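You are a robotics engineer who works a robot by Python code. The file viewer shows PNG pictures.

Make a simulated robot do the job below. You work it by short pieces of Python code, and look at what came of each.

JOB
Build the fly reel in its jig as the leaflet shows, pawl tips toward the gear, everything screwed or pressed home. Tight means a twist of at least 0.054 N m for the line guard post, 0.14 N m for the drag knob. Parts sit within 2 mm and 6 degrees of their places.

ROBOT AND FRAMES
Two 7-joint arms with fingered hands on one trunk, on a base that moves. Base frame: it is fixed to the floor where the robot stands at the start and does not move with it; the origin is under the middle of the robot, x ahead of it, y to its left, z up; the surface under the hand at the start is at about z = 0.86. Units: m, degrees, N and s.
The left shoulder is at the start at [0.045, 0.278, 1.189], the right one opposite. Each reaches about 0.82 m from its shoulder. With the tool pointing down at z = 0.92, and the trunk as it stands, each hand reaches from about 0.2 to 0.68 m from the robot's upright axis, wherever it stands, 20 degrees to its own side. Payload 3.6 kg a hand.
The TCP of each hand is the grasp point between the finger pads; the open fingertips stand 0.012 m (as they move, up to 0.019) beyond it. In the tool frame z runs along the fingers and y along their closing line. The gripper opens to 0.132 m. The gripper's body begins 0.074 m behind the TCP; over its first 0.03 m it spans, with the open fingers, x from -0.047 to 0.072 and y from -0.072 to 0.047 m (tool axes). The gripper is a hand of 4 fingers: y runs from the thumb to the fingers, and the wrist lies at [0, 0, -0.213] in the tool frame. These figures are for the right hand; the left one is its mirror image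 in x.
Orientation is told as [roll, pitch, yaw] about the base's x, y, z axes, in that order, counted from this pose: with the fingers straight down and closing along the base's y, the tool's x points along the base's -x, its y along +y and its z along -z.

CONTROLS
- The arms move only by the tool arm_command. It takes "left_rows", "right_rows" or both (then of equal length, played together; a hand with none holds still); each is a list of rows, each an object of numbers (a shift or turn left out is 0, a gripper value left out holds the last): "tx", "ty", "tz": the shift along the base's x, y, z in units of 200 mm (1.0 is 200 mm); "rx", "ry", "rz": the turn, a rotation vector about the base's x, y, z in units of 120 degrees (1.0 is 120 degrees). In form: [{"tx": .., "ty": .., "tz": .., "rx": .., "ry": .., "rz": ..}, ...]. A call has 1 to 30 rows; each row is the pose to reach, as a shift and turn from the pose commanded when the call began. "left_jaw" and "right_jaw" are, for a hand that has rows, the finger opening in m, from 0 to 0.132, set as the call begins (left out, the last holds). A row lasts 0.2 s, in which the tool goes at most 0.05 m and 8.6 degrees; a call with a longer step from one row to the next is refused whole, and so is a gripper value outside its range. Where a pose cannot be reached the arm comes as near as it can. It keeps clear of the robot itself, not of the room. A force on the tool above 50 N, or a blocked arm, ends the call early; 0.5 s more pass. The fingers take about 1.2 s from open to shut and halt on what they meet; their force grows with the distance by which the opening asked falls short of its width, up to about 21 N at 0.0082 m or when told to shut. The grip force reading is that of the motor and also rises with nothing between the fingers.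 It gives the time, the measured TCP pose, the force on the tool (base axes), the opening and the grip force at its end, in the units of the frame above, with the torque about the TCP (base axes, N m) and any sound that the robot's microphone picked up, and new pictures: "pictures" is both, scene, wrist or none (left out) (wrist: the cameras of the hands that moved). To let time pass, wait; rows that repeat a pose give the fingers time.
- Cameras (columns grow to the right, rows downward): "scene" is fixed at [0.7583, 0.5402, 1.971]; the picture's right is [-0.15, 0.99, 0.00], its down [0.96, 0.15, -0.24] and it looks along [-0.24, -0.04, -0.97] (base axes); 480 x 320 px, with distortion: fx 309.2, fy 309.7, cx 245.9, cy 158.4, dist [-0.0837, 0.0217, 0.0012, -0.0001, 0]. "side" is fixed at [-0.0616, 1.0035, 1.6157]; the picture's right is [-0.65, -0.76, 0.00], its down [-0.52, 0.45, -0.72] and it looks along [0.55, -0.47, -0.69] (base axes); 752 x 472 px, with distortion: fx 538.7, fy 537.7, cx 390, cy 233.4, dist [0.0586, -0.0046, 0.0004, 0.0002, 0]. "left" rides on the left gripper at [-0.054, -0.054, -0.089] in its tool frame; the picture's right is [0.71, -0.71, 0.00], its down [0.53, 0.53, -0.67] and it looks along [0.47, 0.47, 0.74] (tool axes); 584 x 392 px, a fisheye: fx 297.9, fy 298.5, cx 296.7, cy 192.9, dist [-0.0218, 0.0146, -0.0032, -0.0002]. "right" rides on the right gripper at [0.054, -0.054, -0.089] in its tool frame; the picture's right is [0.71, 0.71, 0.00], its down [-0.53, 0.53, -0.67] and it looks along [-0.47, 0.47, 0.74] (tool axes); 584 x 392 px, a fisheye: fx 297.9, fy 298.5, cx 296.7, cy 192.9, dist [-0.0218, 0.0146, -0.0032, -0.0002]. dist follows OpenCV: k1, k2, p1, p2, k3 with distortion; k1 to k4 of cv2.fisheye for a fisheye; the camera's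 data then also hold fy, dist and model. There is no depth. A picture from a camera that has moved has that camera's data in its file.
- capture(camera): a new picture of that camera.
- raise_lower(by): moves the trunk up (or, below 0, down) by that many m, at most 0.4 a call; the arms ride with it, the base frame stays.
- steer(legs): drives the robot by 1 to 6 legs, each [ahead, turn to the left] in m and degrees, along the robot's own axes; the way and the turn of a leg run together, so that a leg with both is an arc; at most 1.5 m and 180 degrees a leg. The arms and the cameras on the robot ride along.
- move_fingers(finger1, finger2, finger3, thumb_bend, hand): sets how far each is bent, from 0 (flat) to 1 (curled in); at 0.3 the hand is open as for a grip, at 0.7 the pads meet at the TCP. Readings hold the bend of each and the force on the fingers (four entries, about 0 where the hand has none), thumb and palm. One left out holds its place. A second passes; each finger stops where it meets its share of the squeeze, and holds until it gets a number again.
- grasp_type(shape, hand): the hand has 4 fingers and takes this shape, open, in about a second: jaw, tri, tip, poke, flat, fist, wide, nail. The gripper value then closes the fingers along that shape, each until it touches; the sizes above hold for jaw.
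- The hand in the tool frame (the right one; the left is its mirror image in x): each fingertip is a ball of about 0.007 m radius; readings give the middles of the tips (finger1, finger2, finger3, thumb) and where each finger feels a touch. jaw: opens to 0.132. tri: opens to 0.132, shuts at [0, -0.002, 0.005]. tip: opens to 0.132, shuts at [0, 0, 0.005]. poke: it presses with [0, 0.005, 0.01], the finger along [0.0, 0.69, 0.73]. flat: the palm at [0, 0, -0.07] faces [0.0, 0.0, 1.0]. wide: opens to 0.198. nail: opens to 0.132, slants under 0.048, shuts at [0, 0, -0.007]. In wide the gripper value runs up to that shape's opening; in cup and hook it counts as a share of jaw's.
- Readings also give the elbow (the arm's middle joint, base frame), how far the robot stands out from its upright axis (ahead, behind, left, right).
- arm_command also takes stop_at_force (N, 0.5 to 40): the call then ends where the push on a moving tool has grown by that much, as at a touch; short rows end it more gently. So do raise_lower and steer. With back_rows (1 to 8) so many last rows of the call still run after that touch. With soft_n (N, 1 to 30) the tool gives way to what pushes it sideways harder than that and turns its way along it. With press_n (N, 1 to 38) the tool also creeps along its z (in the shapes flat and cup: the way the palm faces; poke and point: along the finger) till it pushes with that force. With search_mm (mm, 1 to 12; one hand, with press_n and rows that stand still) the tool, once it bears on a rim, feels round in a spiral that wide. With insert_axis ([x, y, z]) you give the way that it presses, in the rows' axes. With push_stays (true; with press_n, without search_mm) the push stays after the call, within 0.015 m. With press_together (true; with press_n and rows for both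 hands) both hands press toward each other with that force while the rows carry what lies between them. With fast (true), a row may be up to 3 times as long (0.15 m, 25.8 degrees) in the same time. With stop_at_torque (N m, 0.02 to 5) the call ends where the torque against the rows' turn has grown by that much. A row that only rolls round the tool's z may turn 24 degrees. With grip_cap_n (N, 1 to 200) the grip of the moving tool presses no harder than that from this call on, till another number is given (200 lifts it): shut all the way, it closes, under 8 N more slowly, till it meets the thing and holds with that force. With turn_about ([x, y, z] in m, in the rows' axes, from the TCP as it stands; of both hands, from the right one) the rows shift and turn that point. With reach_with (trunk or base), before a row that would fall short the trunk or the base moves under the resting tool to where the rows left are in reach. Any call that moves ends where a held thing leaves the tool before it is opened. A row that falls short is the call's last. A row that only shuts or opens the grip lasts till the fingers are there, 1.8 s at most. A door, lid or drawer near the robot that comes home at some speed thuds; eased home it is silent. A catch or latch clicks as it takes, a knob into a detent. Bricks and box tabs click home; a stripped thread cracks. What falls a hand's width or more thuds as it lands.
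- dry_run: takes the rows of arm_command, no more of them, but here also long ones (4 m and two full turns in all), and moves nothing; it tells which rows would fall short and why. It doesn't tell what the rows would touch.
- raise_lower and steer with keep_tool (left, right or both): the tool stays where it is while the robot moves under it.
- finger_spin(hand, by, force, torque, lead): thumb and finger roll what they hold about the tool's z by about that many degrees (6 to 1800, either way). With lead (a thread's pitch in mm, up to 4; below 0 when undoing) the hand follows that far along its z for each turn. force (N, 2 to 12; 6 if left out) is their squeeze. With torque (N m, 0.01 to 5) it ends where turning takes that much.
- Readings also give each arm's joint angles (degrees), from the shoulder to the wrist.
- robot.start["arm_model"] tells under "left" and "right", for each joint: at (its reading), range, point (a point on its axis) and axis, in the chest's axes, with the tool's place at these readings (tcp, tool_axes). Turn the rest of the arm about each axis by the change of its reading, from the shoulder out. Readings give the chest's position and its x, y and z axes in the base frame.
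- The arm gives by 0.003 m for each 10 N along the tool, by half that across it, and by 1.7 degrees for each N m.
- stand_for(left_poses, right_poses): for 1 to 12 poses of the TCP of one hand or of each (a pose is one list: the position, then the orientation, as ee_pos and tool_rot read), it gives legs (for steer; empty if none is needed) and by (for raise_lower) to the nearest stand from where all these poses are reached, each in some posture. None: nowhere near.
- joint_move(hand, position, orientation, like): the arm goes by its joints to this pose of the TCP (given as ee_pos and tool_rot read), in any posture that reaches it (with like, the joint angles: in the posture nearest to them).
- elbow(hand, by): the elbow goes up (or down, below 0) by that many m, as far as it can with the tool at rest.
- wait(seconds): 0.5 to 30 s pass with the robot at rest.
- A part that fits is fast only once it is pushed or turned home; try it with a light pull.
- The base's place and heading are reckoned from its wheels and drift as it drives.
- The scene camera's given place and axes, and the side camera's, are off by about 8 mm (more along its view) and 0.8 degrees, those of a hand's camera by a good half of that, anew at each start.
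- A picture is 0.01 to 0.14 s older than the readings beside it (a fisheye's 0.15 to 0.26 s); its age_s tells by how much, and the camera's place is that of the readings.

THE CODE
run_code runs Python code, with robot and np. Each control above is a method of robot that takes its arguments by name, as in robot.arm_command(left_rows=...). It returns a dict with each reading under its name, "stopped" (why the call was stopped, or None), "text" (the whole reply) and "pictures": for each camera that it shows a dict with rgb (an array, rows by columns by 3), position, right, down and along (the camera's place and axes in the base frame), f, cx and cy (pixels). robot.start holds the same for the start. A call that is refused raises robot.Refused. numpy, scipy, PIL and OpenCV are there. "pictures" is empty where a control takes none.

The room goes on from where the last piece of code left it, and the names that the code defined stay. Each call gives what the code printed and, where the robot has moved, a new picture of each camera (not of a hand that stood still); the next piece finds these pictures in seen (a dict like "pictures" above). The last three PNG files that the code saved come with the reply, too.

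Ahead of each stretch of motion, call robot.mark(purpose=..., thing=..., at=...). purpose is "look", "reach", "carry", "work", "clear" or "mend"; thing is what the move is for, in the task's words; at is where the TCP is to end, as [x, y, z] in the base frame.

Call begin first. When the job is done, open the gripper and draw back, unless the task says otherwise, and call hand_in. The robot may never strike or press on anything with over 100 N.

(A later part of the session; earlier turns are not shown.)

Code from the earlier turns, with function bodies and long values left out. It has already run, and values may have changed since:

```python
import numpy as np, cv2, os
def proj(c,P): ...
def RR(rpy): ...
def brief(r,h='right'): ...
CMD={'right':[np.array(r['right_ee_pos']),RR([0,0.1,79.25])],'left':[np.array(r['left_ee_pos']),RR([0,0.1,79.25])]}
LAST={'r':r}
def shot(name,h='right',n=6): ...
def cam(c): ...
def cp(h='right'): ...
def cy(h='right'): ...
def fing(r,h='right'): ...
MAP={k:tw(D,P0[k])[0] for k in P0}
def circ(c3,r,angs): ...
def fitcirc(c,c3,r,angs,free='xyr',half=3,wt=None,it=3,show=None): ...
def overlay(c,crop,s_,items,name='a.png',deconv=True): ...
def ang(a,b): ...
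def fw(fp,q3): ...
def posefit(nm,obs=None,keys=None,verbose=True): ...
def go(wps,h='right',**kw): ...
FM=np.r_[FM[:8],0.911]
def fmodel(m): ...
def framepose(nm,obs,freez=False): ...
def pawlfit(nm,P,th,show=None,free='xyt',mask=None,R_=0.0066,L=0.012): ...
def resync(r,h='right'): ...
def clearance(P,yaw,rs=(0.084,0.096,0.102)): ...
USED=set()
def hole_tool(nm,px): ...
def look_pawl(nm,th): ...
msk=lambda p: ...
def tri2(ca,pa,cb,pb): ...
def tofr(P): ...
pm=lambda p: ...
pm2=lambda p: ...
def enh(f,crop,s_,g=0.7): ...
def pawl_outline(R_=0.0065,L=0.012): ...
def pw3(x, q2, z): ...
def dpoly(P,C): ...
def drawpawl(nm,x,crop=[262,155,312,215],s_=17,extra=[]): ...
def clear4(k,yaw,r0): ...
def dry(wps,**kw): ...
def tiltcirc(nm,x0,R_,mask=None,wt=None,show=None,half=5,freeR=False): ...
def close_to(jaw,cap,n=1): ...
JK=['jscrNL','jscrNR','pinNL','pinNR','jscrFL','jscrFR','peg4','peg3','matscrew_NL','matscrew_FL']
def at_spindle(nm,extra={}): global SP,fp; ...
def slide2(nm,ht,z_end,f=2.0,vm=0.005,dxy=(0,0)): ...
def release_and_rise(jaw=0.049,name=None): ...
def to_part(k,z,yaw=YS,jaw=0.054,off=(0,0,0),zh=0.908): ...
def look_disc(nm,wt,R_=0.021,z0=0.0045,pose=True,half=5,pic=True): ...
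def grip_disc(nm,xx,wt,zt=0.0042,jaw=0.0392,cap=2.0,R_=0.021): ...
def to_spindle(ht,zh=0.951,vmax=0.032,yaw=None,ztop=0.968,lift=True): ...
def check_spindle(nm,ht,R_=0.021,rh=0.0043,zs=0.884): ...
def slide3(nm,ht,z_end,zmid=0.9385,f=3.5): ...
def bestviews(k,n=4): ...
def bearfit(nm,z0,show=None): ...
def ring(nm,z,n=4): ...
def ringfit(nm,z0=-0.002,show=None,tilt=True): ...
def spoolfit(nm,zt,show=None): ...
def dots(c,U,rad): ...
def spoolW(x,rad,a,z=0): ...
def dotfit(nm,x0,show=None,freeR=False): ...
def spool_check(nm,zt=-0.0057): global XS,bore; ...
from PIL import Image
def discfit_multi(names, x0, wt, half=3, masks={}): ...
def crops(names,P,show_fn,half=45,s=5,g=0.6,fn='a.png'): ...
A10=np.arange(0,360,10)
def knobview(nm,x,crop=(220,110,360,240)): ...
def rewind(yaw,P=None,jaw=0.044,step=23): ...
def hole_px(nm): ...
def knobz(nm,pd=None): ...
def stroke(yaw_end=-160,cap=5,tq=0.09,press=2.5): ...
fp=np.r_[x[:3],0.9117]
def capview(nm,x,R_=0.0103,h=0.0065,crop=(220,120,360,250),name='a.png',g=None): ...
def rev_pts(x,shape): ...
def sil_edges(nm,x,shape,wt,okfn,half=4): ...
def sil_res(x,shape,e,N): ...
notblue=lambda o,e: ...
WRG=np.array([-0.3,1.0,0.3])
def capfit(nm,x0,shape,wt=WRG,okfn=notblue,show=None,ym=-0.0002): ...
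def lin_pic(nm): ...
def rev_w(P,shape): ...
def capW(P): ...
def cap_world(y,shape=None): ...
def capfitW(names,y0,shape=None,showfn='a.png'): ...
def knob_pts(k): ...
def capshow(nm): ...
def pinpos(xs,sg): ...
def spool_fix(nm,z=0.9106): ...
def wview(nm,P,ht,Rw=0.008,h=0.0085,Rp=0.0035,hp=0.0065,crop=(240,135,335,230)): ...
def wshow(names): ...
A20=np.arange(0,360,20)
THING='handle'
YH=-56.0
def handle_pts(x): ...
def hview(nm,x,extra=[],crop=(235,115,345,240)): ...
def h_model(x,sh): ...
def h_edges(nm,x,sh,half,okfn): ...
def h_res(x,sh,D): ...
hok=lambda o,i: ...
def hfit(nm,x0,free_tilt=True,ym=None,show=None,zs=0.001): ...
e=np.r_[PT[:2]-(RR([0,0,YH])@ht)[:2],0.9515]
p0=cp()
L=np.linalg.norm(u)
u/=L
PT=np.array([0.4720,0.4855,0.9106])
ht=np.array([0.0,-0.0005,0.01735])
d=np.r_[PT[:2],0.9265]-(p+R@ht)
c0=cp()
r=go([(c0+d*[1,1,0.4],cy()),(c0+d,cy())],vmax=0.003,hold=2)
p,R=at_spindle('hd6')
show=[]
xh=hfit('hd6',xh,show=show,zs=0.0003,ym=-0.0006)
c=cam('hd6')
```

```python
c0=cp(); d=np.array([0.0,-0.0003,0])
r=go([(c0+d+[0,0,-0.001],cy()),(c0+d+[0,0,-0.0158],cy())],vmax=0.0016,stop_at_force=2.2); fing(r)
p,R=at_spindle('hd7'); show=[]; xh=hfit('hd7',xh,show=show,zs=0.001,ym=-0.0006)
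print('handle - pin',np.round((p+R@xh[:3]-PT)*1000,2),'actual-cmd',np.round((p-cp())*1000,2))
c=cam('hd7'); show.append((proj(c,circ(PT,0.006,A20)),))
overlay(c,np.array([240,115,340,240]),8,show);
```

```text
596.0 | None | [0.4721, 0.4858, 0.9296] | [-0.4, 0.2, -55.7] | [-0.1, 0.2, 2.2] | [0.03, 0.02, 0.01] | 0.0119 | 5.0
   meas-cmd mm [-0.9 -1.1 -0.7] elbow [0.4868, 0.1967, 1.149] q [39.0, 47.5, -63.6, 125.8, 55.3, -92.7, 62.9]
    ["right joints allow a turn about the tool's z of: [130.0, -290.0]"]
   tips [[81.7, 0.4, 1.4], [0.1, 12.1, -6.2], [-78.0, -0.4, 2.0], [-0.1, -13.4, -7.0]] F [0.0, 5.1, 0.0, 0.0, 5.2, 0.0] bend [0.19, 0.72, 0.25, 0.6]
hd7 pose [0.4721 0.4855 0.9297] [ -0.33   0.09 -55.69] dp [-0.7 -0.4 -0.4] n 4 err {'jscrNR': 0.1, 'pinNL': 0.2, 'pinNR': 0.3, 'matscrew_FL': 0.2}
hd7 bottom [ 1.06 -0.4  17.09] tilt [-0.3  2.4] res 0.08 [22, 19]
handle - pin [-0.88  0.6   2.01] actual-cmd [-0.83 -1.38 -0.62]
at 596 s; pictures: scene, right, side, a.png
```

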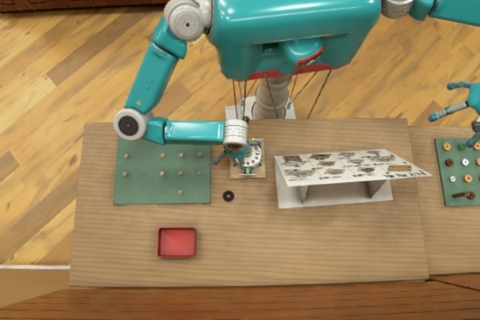

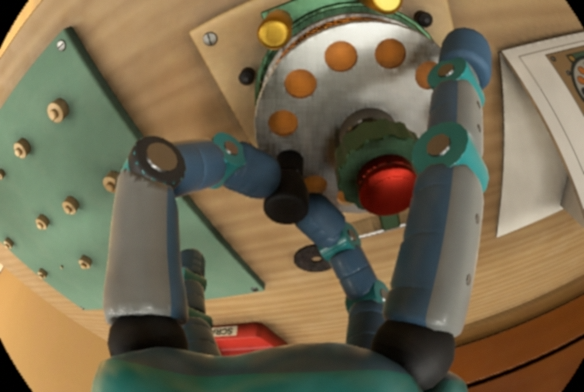

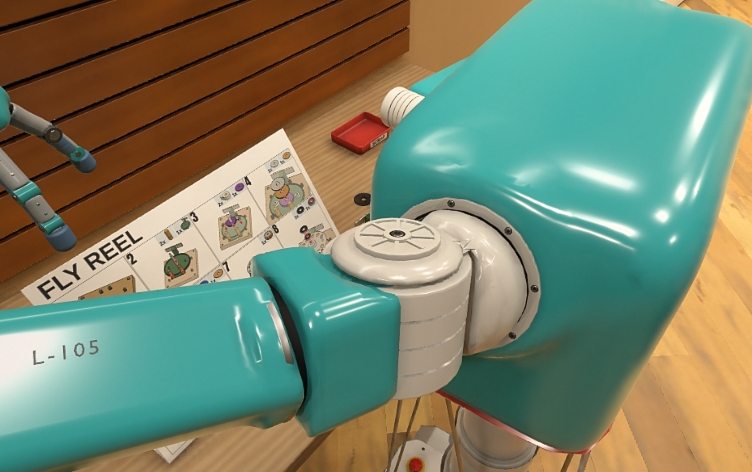

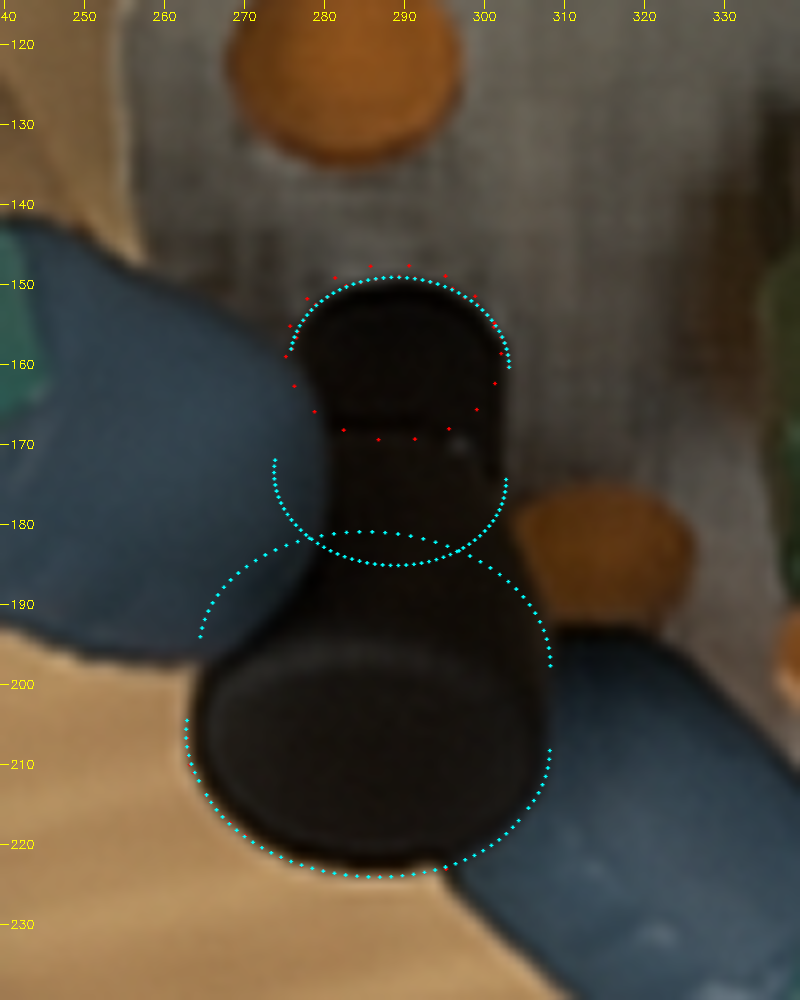

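```python
robot.mark(purpose='work',thing=THING,at=[0.4720,0.4855,0.928])
d=RR([0,0,cy()])@np.array([0.0007,0,0]); row=dict(tx=float(d[0]/0.2),ty=float(d[1]/0.2))
r=robot.arm_command(right_rows=[row]*2,grip_cap_n=20); LAST['r']=r; CMD['right'][0]=cp()+d; brief(r); fing(r)
r=robot.arm_command(right_rows=[dict(tx=0.0)]*6,press_n=13); LAST['r']=r; CMD['right'][0][2]=r['right_ee_pos'][2]-0.0003*r['right_contact_force'][2]; brief(r); fing(r); print([l for l in r['text'].split('\n') if 'heard' in l or 'right_mean' in l])
p,R=at_spindle('hd8'); show=[]; xh=hfit('hd8',xh,show=show,zs=0.002,ym=-0.0006)
print('handle - pin',np.round((p+R@xh[:3]-PT)*1000,2))
c=cam('hd8'); show.append((proj(c,circ(PT,0.006,A20)),))
overlay(c,np.array([240,115,340,240]),8,show);
```

```text
596.9 | None | [0.4726, 0.4865, 0.9296] | [-0.4, 0.2, -55.7] | [0.4, 0.6, 0.3] | [-0.01, 0.03, 0.02] | 0.0108 | 19.8
   tips [[84.1, -0.1, 0.9], [-0.2, 10.8, -6.6], [-77.2, 0.0, 2.1], [0.1, -11.6, -6.9]] F [0.0, 18.6, 0.0, 0.0, 18.5, 0.1] bend [0.18, 0.73, 0.26, 0.6]
598.4 | None | [0.4727, 0.4872, 0.9265] | [-0.2, 0.1, -55.6] | [0.9, -2.0, 12.7] | [-0.02, -0.01, 0.0] | 0.0134 | 20.1
   tips [[83.7, 0.5, 0.1], [0.3, 12.1, -8.1], [-75.4, 0.2, 3.7], [0.3, -11.7, -8.0]] F [0.0, 23.2, 0.0, 0.0, 24.5, 0.0] bend [0.17, 0.73, 0.27, 0.6]
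['right_mean force: [0.47, -1.8, 10.46]', 'heard: snap']
hd8 pose [0.4729 0.4864 0.9255] [ -0.14   0.06 -55.62] dp [-0.1 -0.5 -0.1] n 4 err {'jscrNR': 0.3, 'pinNL': 0.1, 'pinNR': 0.4, 'matscrew_FL': 0.1}
hd8 bottom [ 1.02 -0.68 14.44] tilt [0.3 2.8] res 0.06 [21, 20]
handle - pin [-0.25  1.39  0.43]
at 598 s; pictures: scene, right, side, a.png
```

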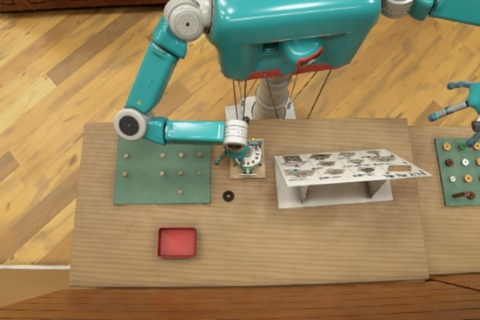

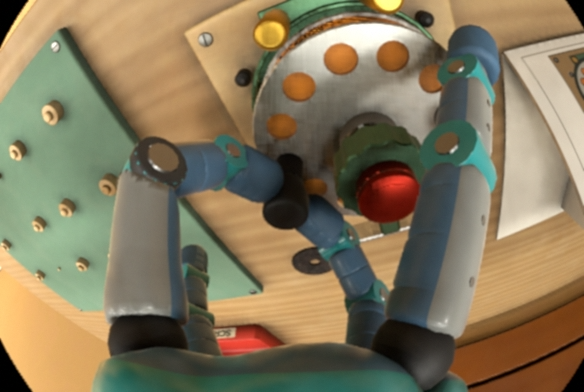

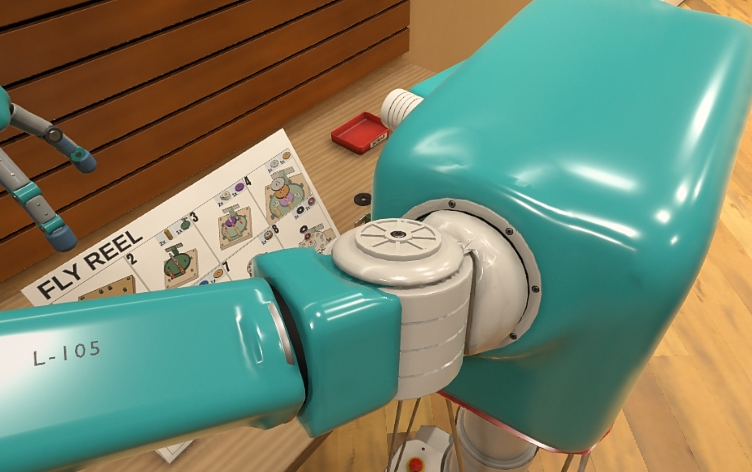

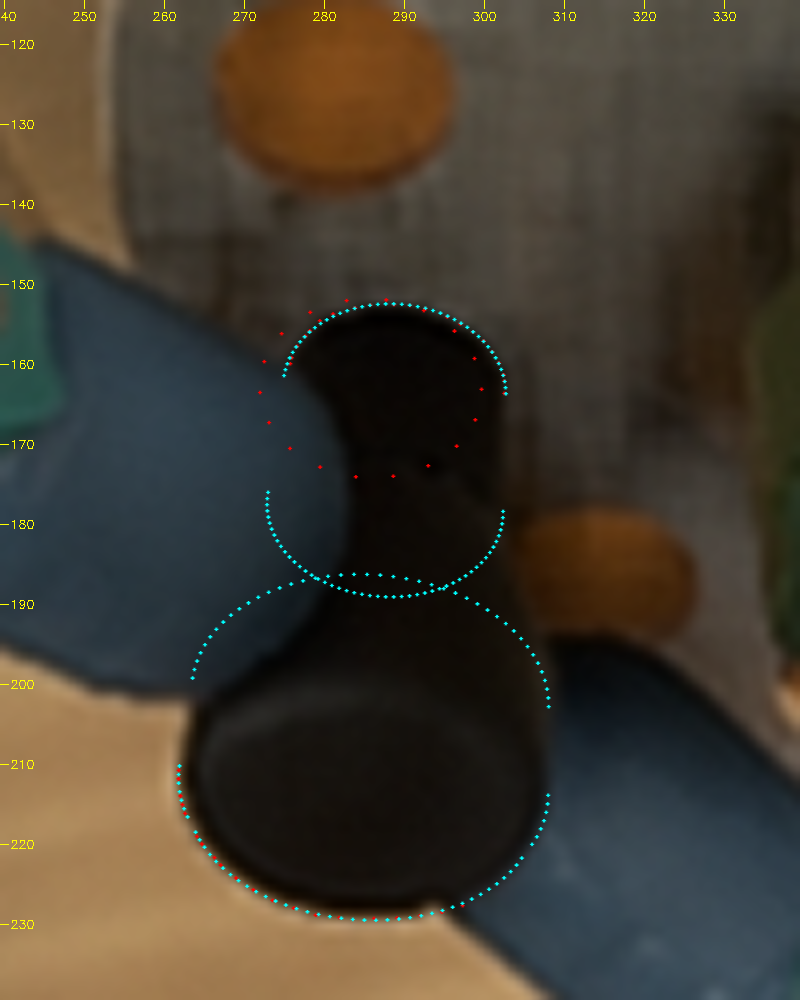

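```python
r=go([(cp()+[0,-0.0003,0.0039],cy())],vmax=0.002,hold=2,grip_cap_n=5); fing(r)
p,R=at_spindle('hd9'); show=[]; xh=hfit('hd9',xh,show=show,zs=0.002,ym=-0.0006)
xs=spool_fix('hd9'); print('handle bottom',p+R@xh[:3],'pin',pinpos(xs,1))
c=cam('hd9'); overlay(c,np.array([180,0,500,260]),4,[(proj(c,circ(xs[:3],0.0485,np.arange(0,360,4))),proj(c,[fw([0.4648,0.5214,np.radians(11)],fmodel(FM)[k]) for k in ('postR','postL')]))]);
```

```text
600.1 | None | [0.4735, 0.4871, 0.9277] | [-0.2, 0.1, -55.6] | [-0.6, -1.3, 5.4] | [0.02, -0.01, 0.02] | 0.0129 | 5.3
   meas-cmd mm [ 0.9 -0.   1.1] elbow [0.4889, 0.195, 1.1474] q [38.8, 47.3, -63.7, 125.5, 55.0, -92.5, 62.8]
    ["right joints allow a turn about the tool's z of: [130.0, -290.0]"]
   tips [[82.2, -0.2, 0.7], [0.2, 12.1, -7.8], [-76.7, -0.1, 2.6], [-0.6, -13.5, -6.8]] F [0.0, 7.6, 0.1, 0.1, 7.9, 0.0] bend [0.19, 0.73, 0.26, 0.6]
hd9 pose [0.4726 0.4863 0.9267] [ -0.22   0.09 -55.65] dp [-0.5 -0.3 -0.9] n 4 err {'jscrNR': 0.2, 'pinNL': 0.2, 'pinNR': 0.5, 'matscrew_FL': 0.1}
hd9 bottom [ 0.92 -0.47 15.68] tilt [-0.3  3.1] res 0.07 [21, 20]
 spool [0.4659 0.5219 0.9086] tilt [0.81 1.96] pin dir -78.2 n 6 res 0.17
  level spool [0.4655 0.5219] -78.5 rms 1.52
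handle bottom [0.4716 0.4868 0.911 ] pin [0.4728 0.4861 0.9106]
at 600 s; pictures: scene, side, a.png
```

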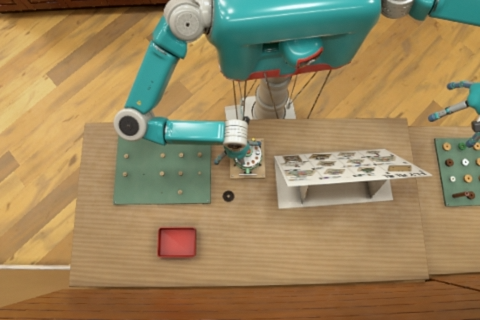

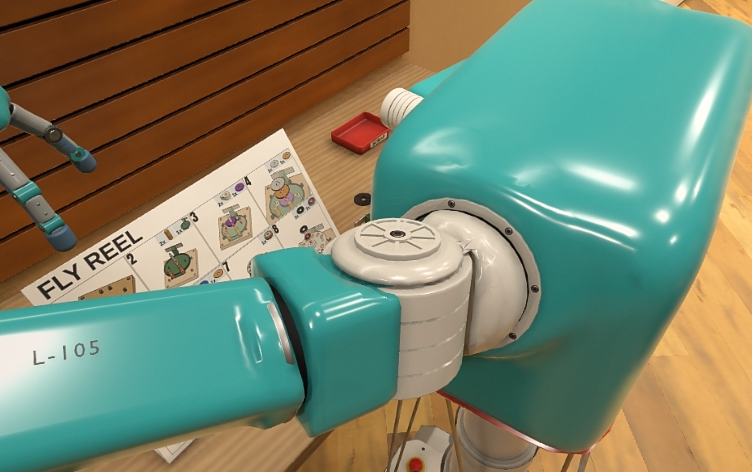

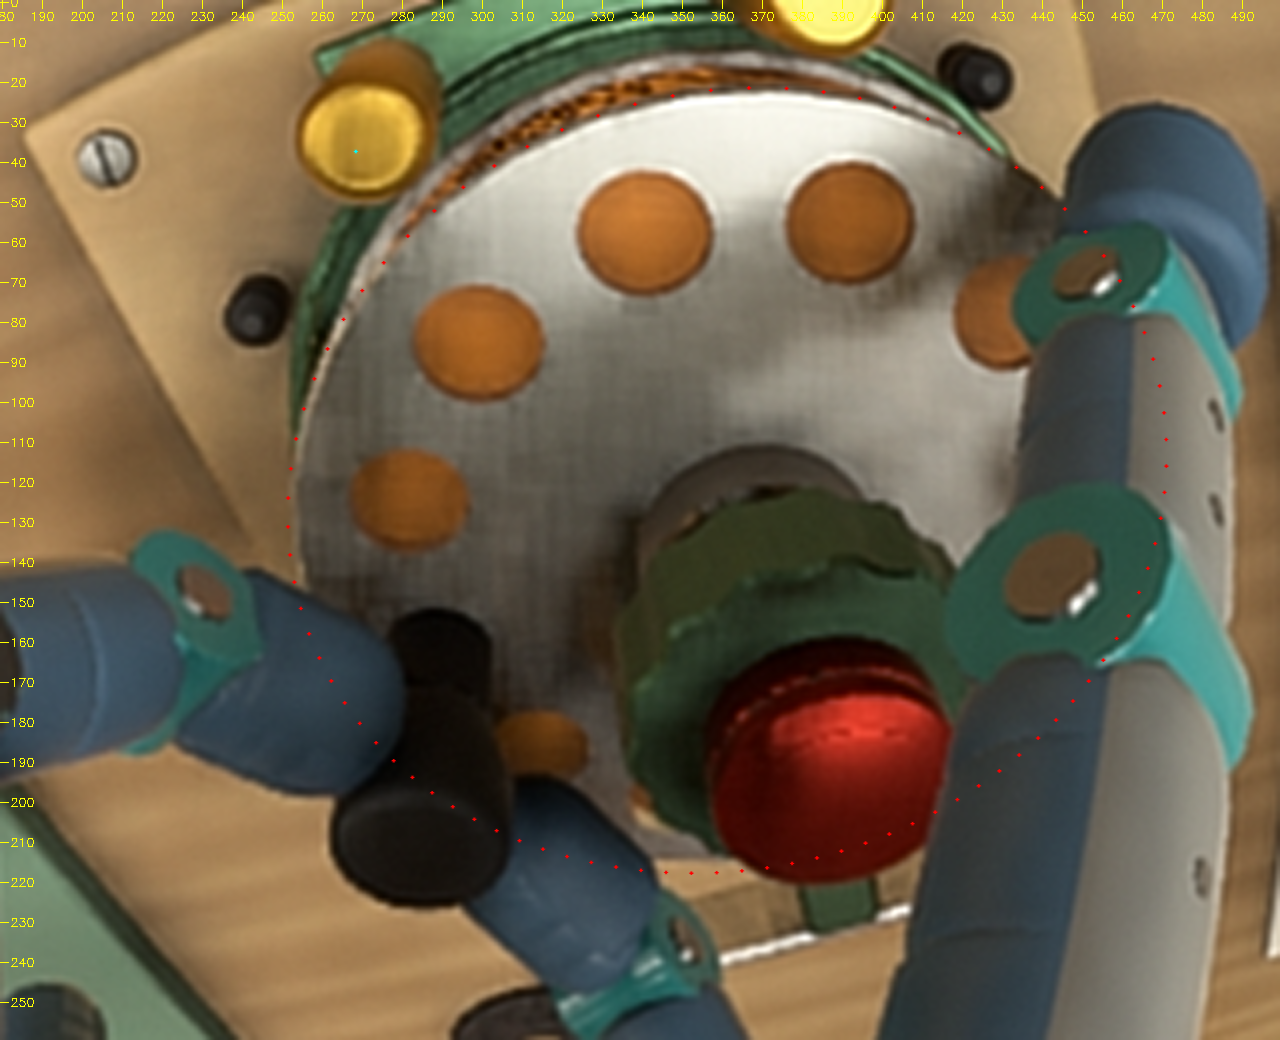

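```python
r=go([(cp()+[-0.0008,-0.0006,0.0021],cy())],vmax=0.0015,hold=2); fing(r)
q=shot('hd10',n=4); posefit('hd10',keys=JK); xs=spool_fix('hd10')
p0=cp(); robot.mark(purpose='clear',thing='handle',at=[float(p0[0]),float(p0[1]),0.975])
r=robot.arm_command(right_rows=[dict(tx=0.0)]*2,right_jaw=0.032,grip_cap_n=200); LAST['r']=r; brief(r); fing(r)
p,R=at_spindle('hd11'); show=[]; xh=hfit('hd11',[0,0,p[2]-0.9106,0,0],show=show,zs=0.002)
xs=spool_fix('hd11'); print('handle bottom',p+R@xh[:3],'pin',pinpos(xs,1))
c=cam('hd11'); overlay(c,np.array([180,0,500,260]),4,show+[(proj(c,circ(xs[:3],0.0485,np.arange(0,360,4))),proj(c,[fw([0.4648,0.5214,np.radians(11)],fmodel(FM)[k]) for k in ('postR','postL')]))]);
```

```text
601.2 | None | [0.4739, 0.486, 0.9276] | [-0.4, 0.2, -55.7] | [0.3, -0.6, 3.4] | [0.02, 0.0, -0.04] | 0.0123 | 4.8
   meas-cmd mm [ 2.1 -0.5 -1.1] elbow [0.4889, 0.195, 1.1474] q [38.9, 47.3, -63.7, 125.6, 55.1, -92.7, 62.9]
    ["right joints allow a turn about the tool's z of: [130.0, -290.0]"]
   tips [[84.7, -0.2, -0.5], [0.2, 12.1, -7.8], [-77.8, -0.4, 3.6], [-0.6, -13.5, -6.8]] F [0.0, 6.7, 0.1, 0.0, 7.0, 0.0] bend [0.17, 0.72, 0.25, 0.6]
hd10 pose [0.4723 0.4863 0.9274] [ -0.33   0.11 -55.68] dp [-0.4 -0.4 -0.5] n 4 err {'jscrNR': 0.2, 'pinNL': 0.2, 'pinNR': 0.4, 'matscrew_FL': 0.1}
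 spool [0.4658 0.522  0.9087] tilt [1.06 1.66] pin dir -78.2 n 6 res 0.17
  level spool [0.4655 0.5219] -78.7 rms 1.34
602.8 | None | [0.472, 0.4859, 0.9259] | [-0.4, 0.2, -55.7] | [0.4, -0.3, 0.2] | [0.02, 0.01, 0.03] | 0.0321 | 0.1
   tips [[96.7, 0.2, -8.9], [-0.1, 22.9, -7.5], [-95.9, -0.6, -9.1], [0.3, -22.9, -7.4]] F [0.1, 0.0, 0.0, 0.0, 0.0, 0.0] bend [0.05, 0.65, 0.06, 0.53]
hd11 pose [0.472  0.4864 0.926 ] [ -0.3    0.12 -55.67] dp [ 0.4 -0.2 -0.6] n 4 err {'jscrNR': 0.3, 'pinNL': 0.3, 'pinNR': 0.6, 'matscrew_FL': 0.1}
hd11 bottom [ 0.7  -0.29 14.45] tilt [0.9 1.3] res 0.1 [23, 31]
 spool [0.4652 0.5225 0.9099] tilt [0.25 0.42] pin dir -78.4 n 7 res 0.04
  level spool [0.465  0.5224] -78.5 rms 0.47
handle bottom [0.4713 0.4868 0.9116] pin [0.4723 0.4867 0.9106]
at 603 s; pictures: scene, right, side, a.png
```

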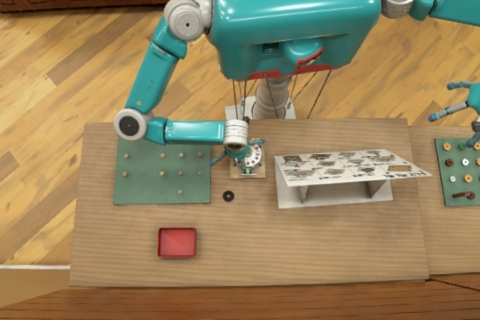

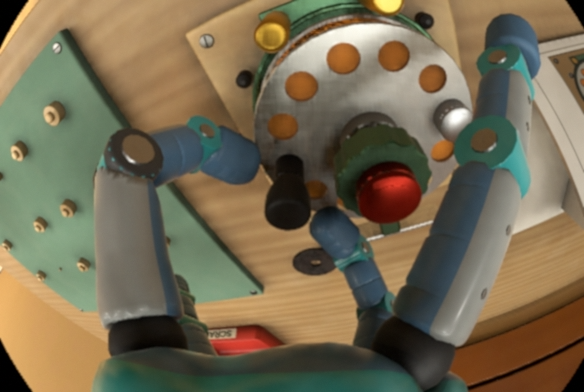

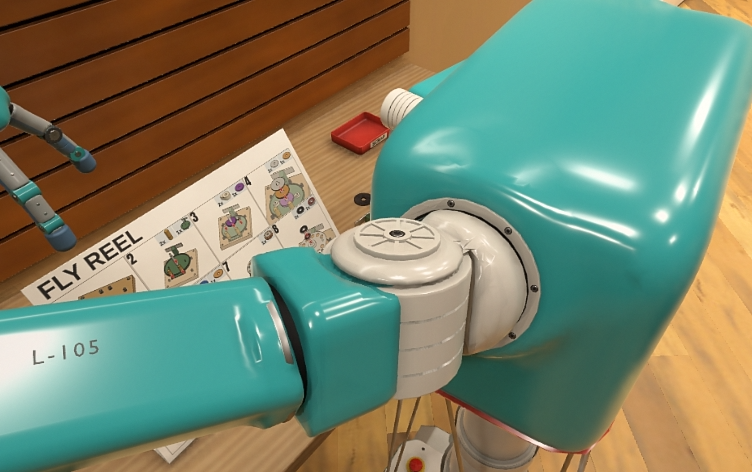

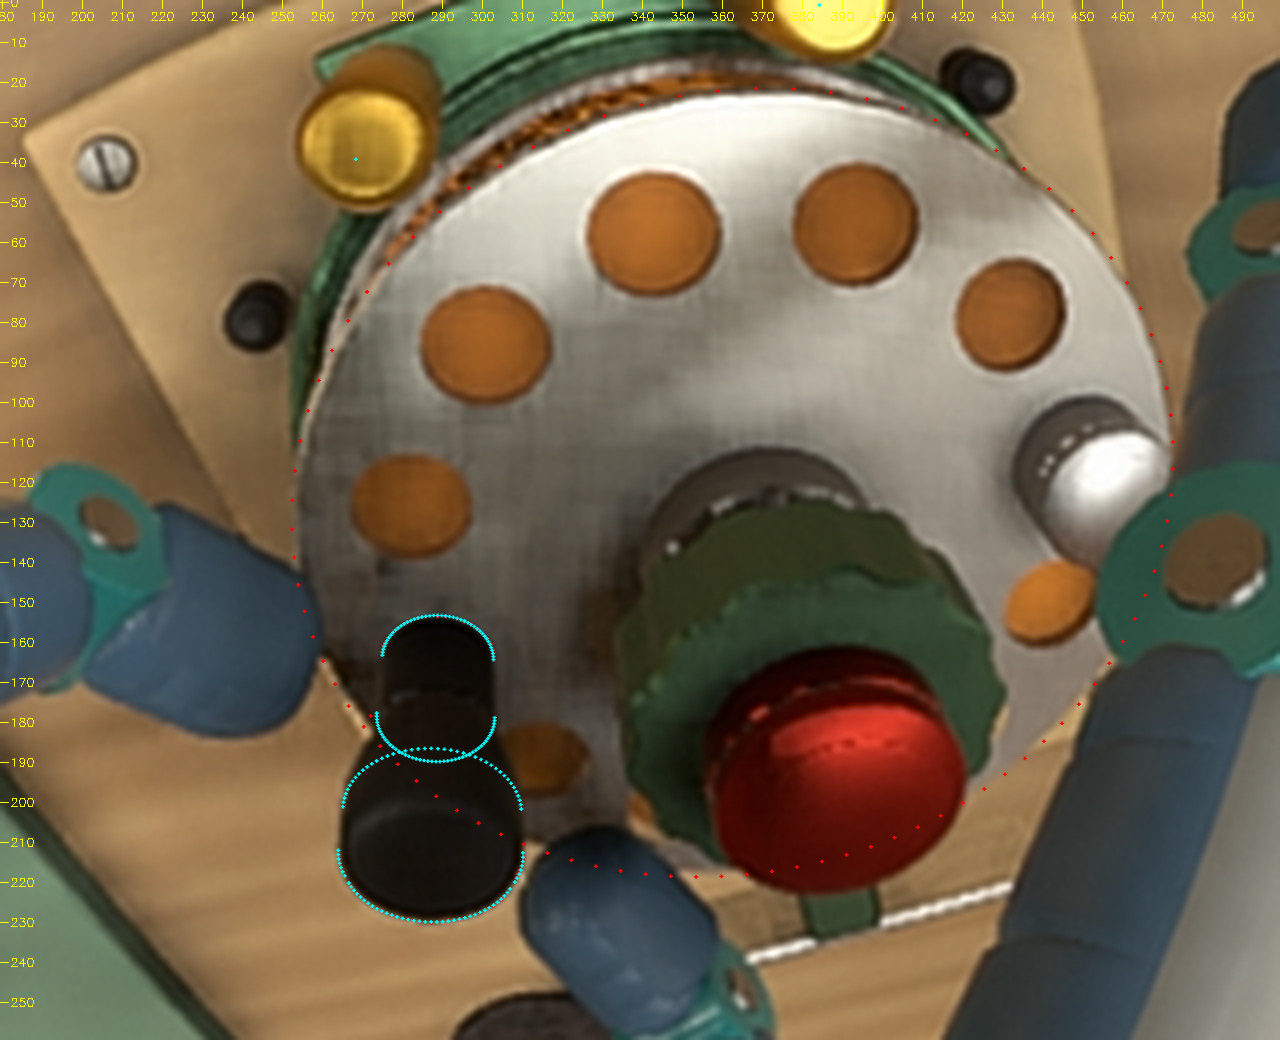

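```python
p0=cp(); y0=cy()
go([(p0+[0,0,0.02],y0),(np.r_[p0[:2],0.968],y0)],vmax=0.012,quiet=True)
robot.mark(purpose='clear',thing='fly reel',at=[0.478,0.512,1.0])
r=go([(np.r_[p0[:2]+[0.001,0.008],0.985],-48),([0.478,0.512,1.0],-36)],jaw=0.1,vmax=0.015,hold=2)
p,R=at_spindle('fin1'); xs=spool_fix('fin1'); c=cam('fin1')
overlay(c,np.array([190,0,420,215]),5,[(proj(c,circ(xs[:3],0.0485,np.arange(0,360,4))),proj(c,[fw([0.4648,0.5214,np.radians(11)],fmodel(FM)[k]) for k in ('postR','postL')]))]);
pins=np.array([MAP[k][:2] for k in ('pinNR','pinNL','pinFR','pinFL')]); print('jig middle',pins.mean(0),np.linalg.norm(pins-pins.mean(0),axis=1),'dir',np.degrees(np.arctan2(*((MAP['pinS1']+MAP['pinS2'])[:2]/2-pins.mean(0))[::-1])))
```

```text
605.8 | None | [0.4776, 0.5109, 0.9991] | [-0.4, 0.2, -35.8] | [0.3, 0.4, 1.0] | [-0.02, 0.01, -0.03] | 0.0979 | 0.0
   meas-cmd mm [-0.4 -1.1 -0.9] elbow [0.5207, 0.2287, 1.1811] q [49.4, 46.1, -60.8, 128.6, 66.5, -98.5, 49.3]
    ["right joints allow a turn about the tool's z of: [130.0, -230.0]"]
fin1 pose [0.4774 0.5107 0.9979] [ -0.36   0.16 -35.74] dp [ 0.1 -0.4 -0.8] n 5 err {'pinNL': 0.8, 'pinNR': 0.2, 'jscrFL': 0.2, 'jscrFR': 0.3, 'matscrew_FL': 0.3}
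 spool [0.4651 0.5225 0.9096] tilt [0.04 0.22] pin dir -78.6 n 9 res 0.06
  level spool [0.4648 0.5224] -78.6 rms 0.48
jig middle [0.4647 0.5213] [0.0568 0.0568 0.057  0.057 ] dir 10.670017337776283
at 606 s; pictures: scene, right, side, a.png
```

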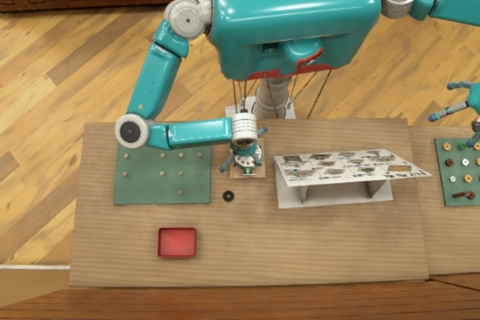

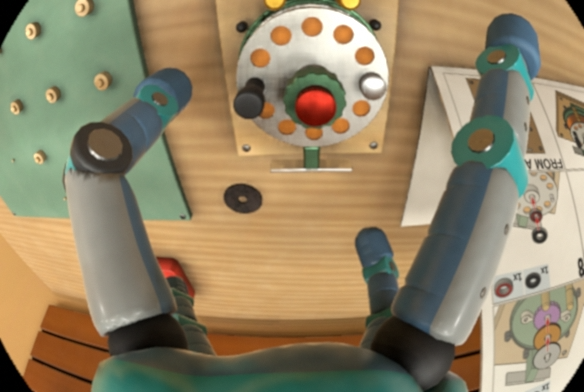

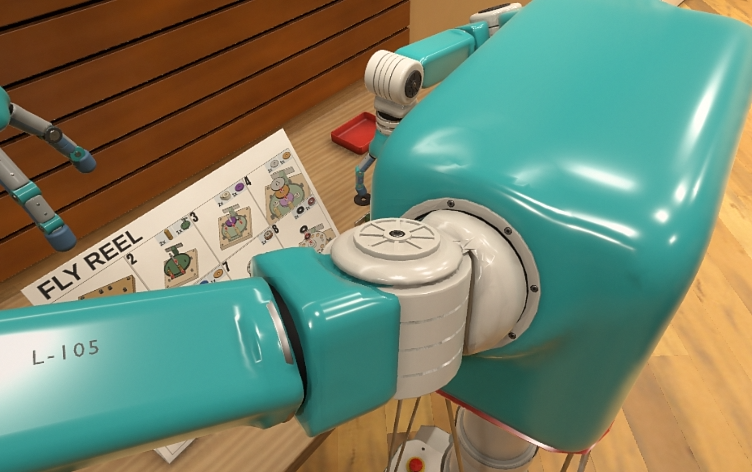

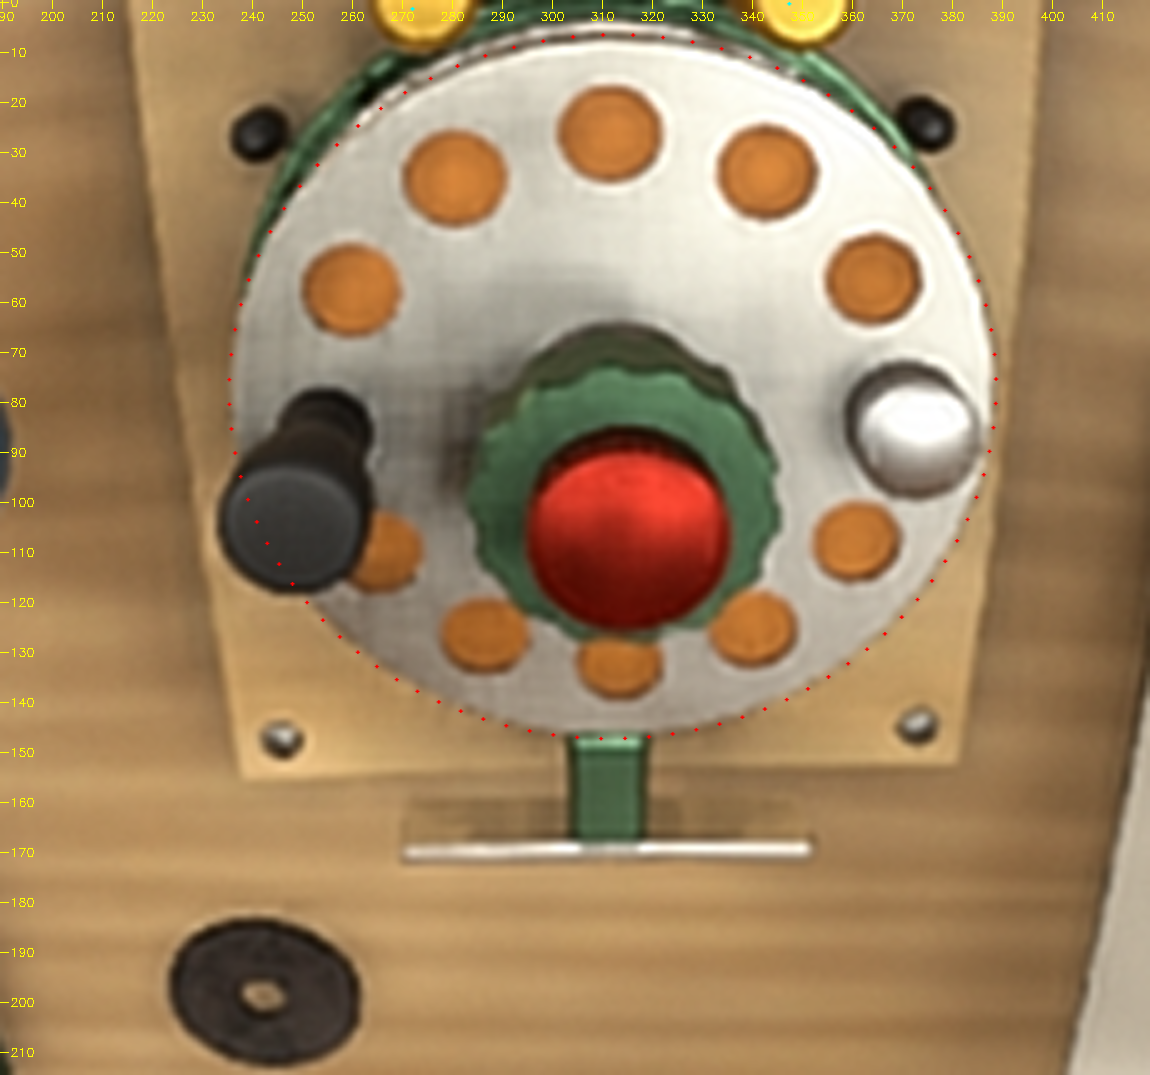

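```python
J=np.array([0.4647,0.5213,np.radians(10.8)])
for nm in ('hd9','hd11'):
    c=cam(nm); P0=fw(fp[:3],fmodel(FM)['postR']); x,e=fitcirc(c,P0,0.0053,np.arange(0,360,15),'xyr',half=5,wt=np.array([-1,-1,0.]),it=4); print(nm,'right post - nominal',np.round((x[:2]-fw(J,fmodel(FM)['postR'])[:2])*1000,2),round(x[3]*1000,2))
c=cam('fin1')
for k in ('postR','postL'):
    P0=fw(fp[:3],fmodel(FM)[k]); u=proj(c,circ(P0,0.0053,np.arange(0,360,6))); an=np.arange(0,360,6)[u[:,1]>3.5]
    x,e=fitcirc(c,P0,0.0053,an,'xy',half=3,wt=np.array([-1,-1,0.]),it=4); print(k,np.round((x[:2]-fw(J,fmodel(FM)[k])[:2])*1000,2))
yc2=capfitW(['hd11','fin1','hd9'],np.r_[0.4645,0.5220,0.9415,0,0]); print('cap - jig middle',np.round((yc2[:2]-J[:2])*1000,2))
for nm in ('hd11','fin1'):
    c=cam(nm); x,e=fitcirc(c,np.r_[0.4645,0.522,0.9488],0.0103,ang(c['position'],J[:2])+np.arange(-90,91,6),'xy',half=4,wt=WRG); print(nm,'dome',np.round((x[:2]-J[:2])*1000,2))
dirn=np.array([np.cos(J[2]-np.pi/2),np.sin(J[2]-np.pi/2)])
print('spool',np.round((xs[:2]-J[:2])*1000,2),'turn',round(np.degrees(xs[5]-J[2])+90,1),'handle',np.round((pinpos(xs,1)[:2]-J[:2]-0.0365*dirn)*1000,2),'weight',np.round((pinpos(xs,-1)[:2]-J[:2]+0.0365*dirn)*1000,2))
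PT=pinpos(xs,1); PS=pinpos(xs,-1)
crops(['fin1','hd11'],np.r_[J[:2],0.92],lambda:[(circ(PT,0.006,A10),(0,255,255)),(circ(PT+[0,0,0.029],0.0083,A10),(0,255,255)),(circ(PS,0.008,A10),(255,0,255)),(circ(PS+[0,0,0.0085],0.008,A10),(255,0,255))],half=125,s=4,g=0.8)
```

```text
hd9 right post - nominal [-0.9   0.86] 4.81
hd11 right post - nominal [-1.03  0.82] 4.84
postR [-1.57  0.87]
postL [-1.14  1.12]
cap bottom [0.4643 0.5218 0.9418] tilt 4.1 leans to -147 res 0.45
cap - jig middle [-0.44  0.47]
hd11 dome [0.11 0.68]
fin1 dome [-0.02  0.6 ]
spool [0.07 1.06] turn 0.6 handle [0.43 1.13] weight [-0.3   0.99]
at 606 s; pictures: a.png
```

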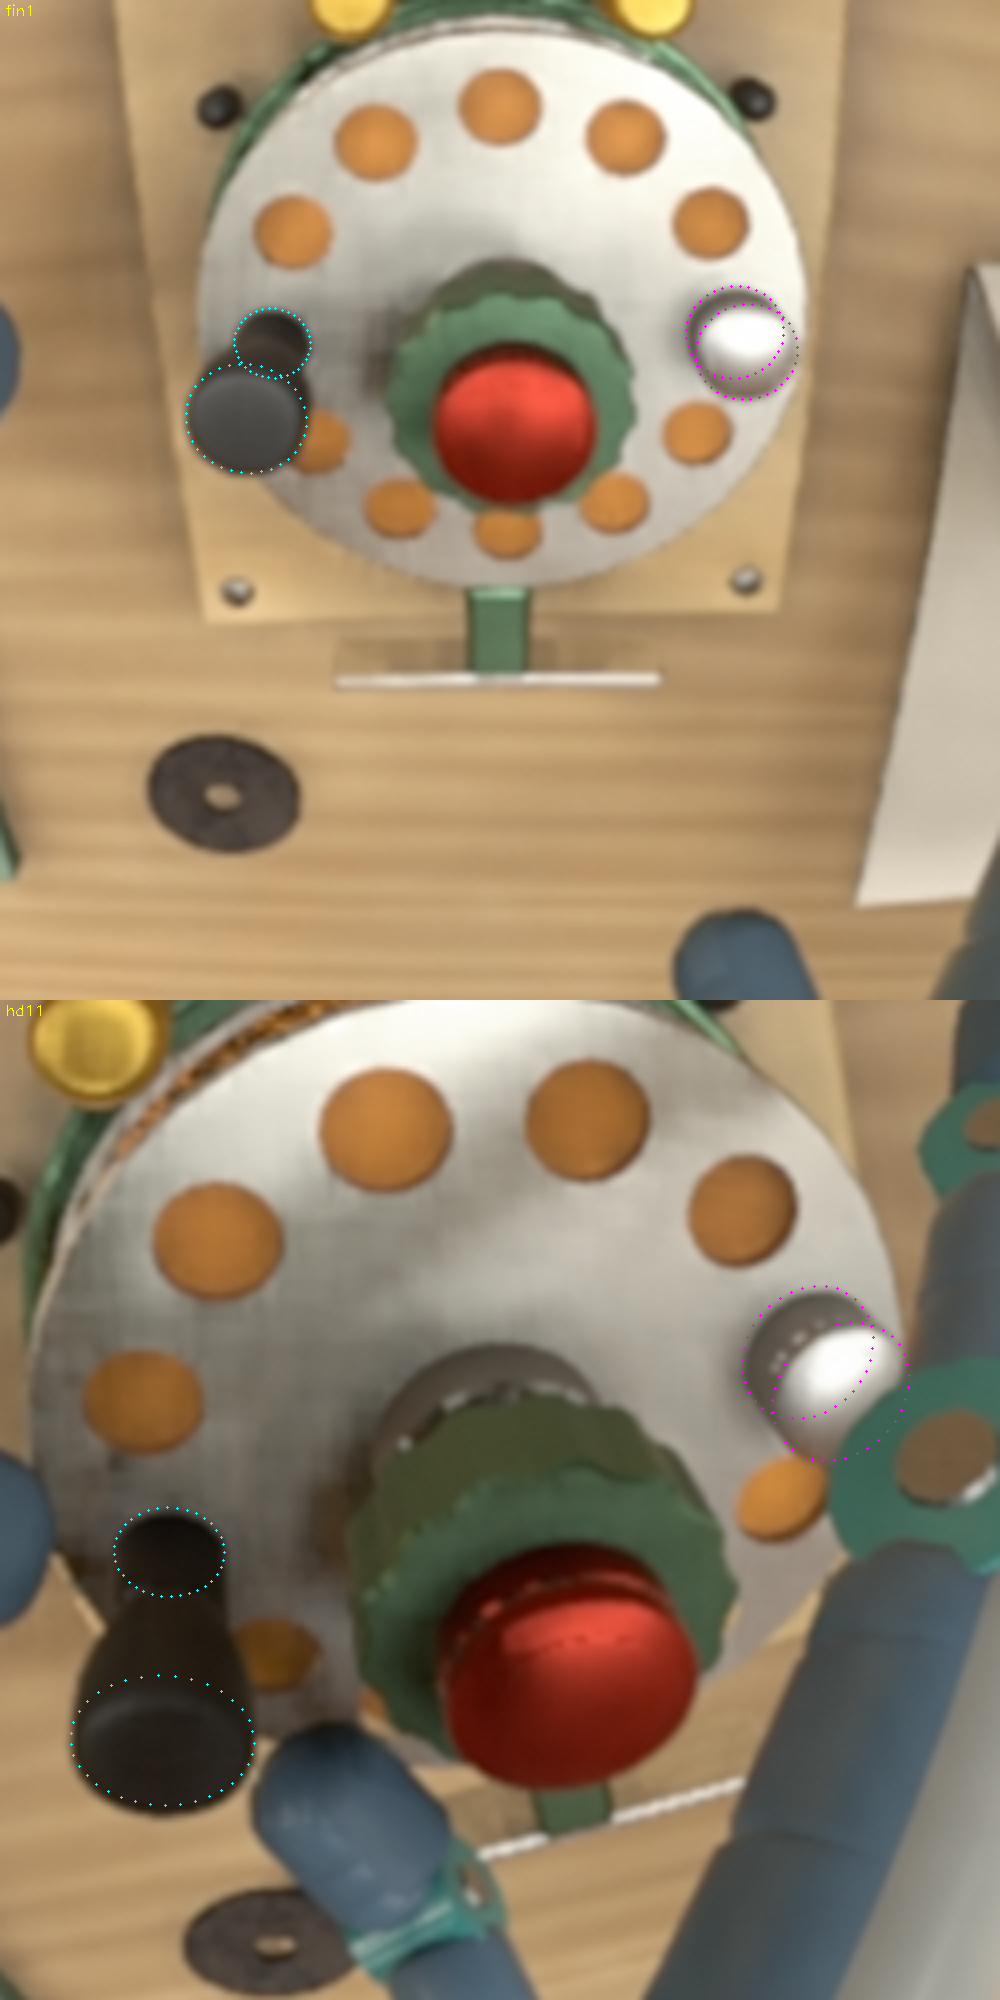

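```python
robot.mark(purpose='clear',thing='fly reel',at=[0.49,0.37,1.07])
r=go([([0.483,0.47,1.035],-35),([0.49,0.37,1.07],-34)],jaw=0.132,vmax=0.03,hold=2)
s=robot.capture(camera='scene'); im=s['pictures']['scene']['rgb'] if 'pictures' in s else s['rgb']
Image.fromarray(cv2.resize(im[115:265,105:305],None,fx=5,fy=5,interpolation=cv2.INTER_CUBIC)).save('a.png')
```

```text
607.7 | None | [0.4913, 0.3696, 1.0683] | [-0.2, 0.3, -33.7] | [0.2, -0.2, 0.1] | [0.01, 0.02, 0.01] | 0.1305 | 0.1
   meas-cmd mm [ 1.3 -0.4 -1.7] elbow [0.4532, 0.0821, 1.2875] q [40.4, 80.4, -43.2, 142.7, 83.9, -89.9, 32.0]
    ["right joints allow a turn about the tool's z of: [140.0, -200.0]"]
at 608 s; pictures: scene, right, side, a.png
```

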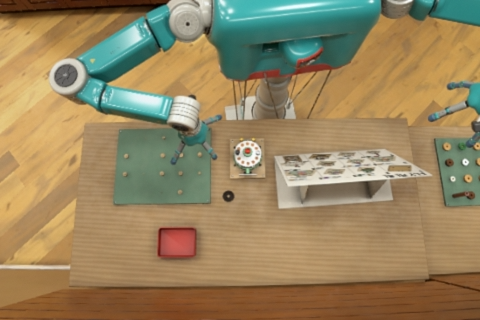

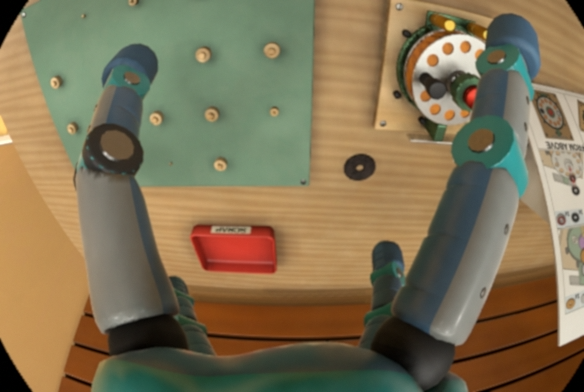

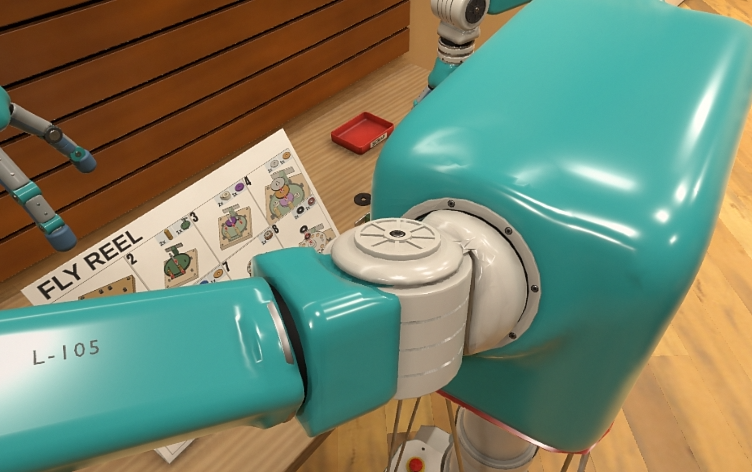

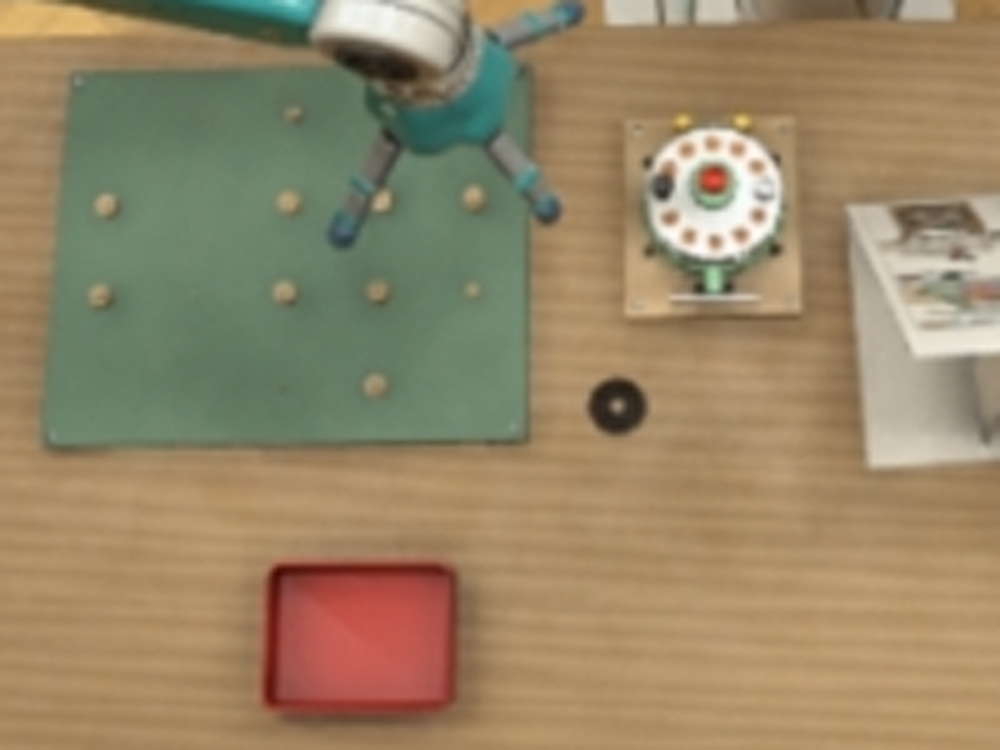

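Request:
hand_in()

```text
Handed in.
```

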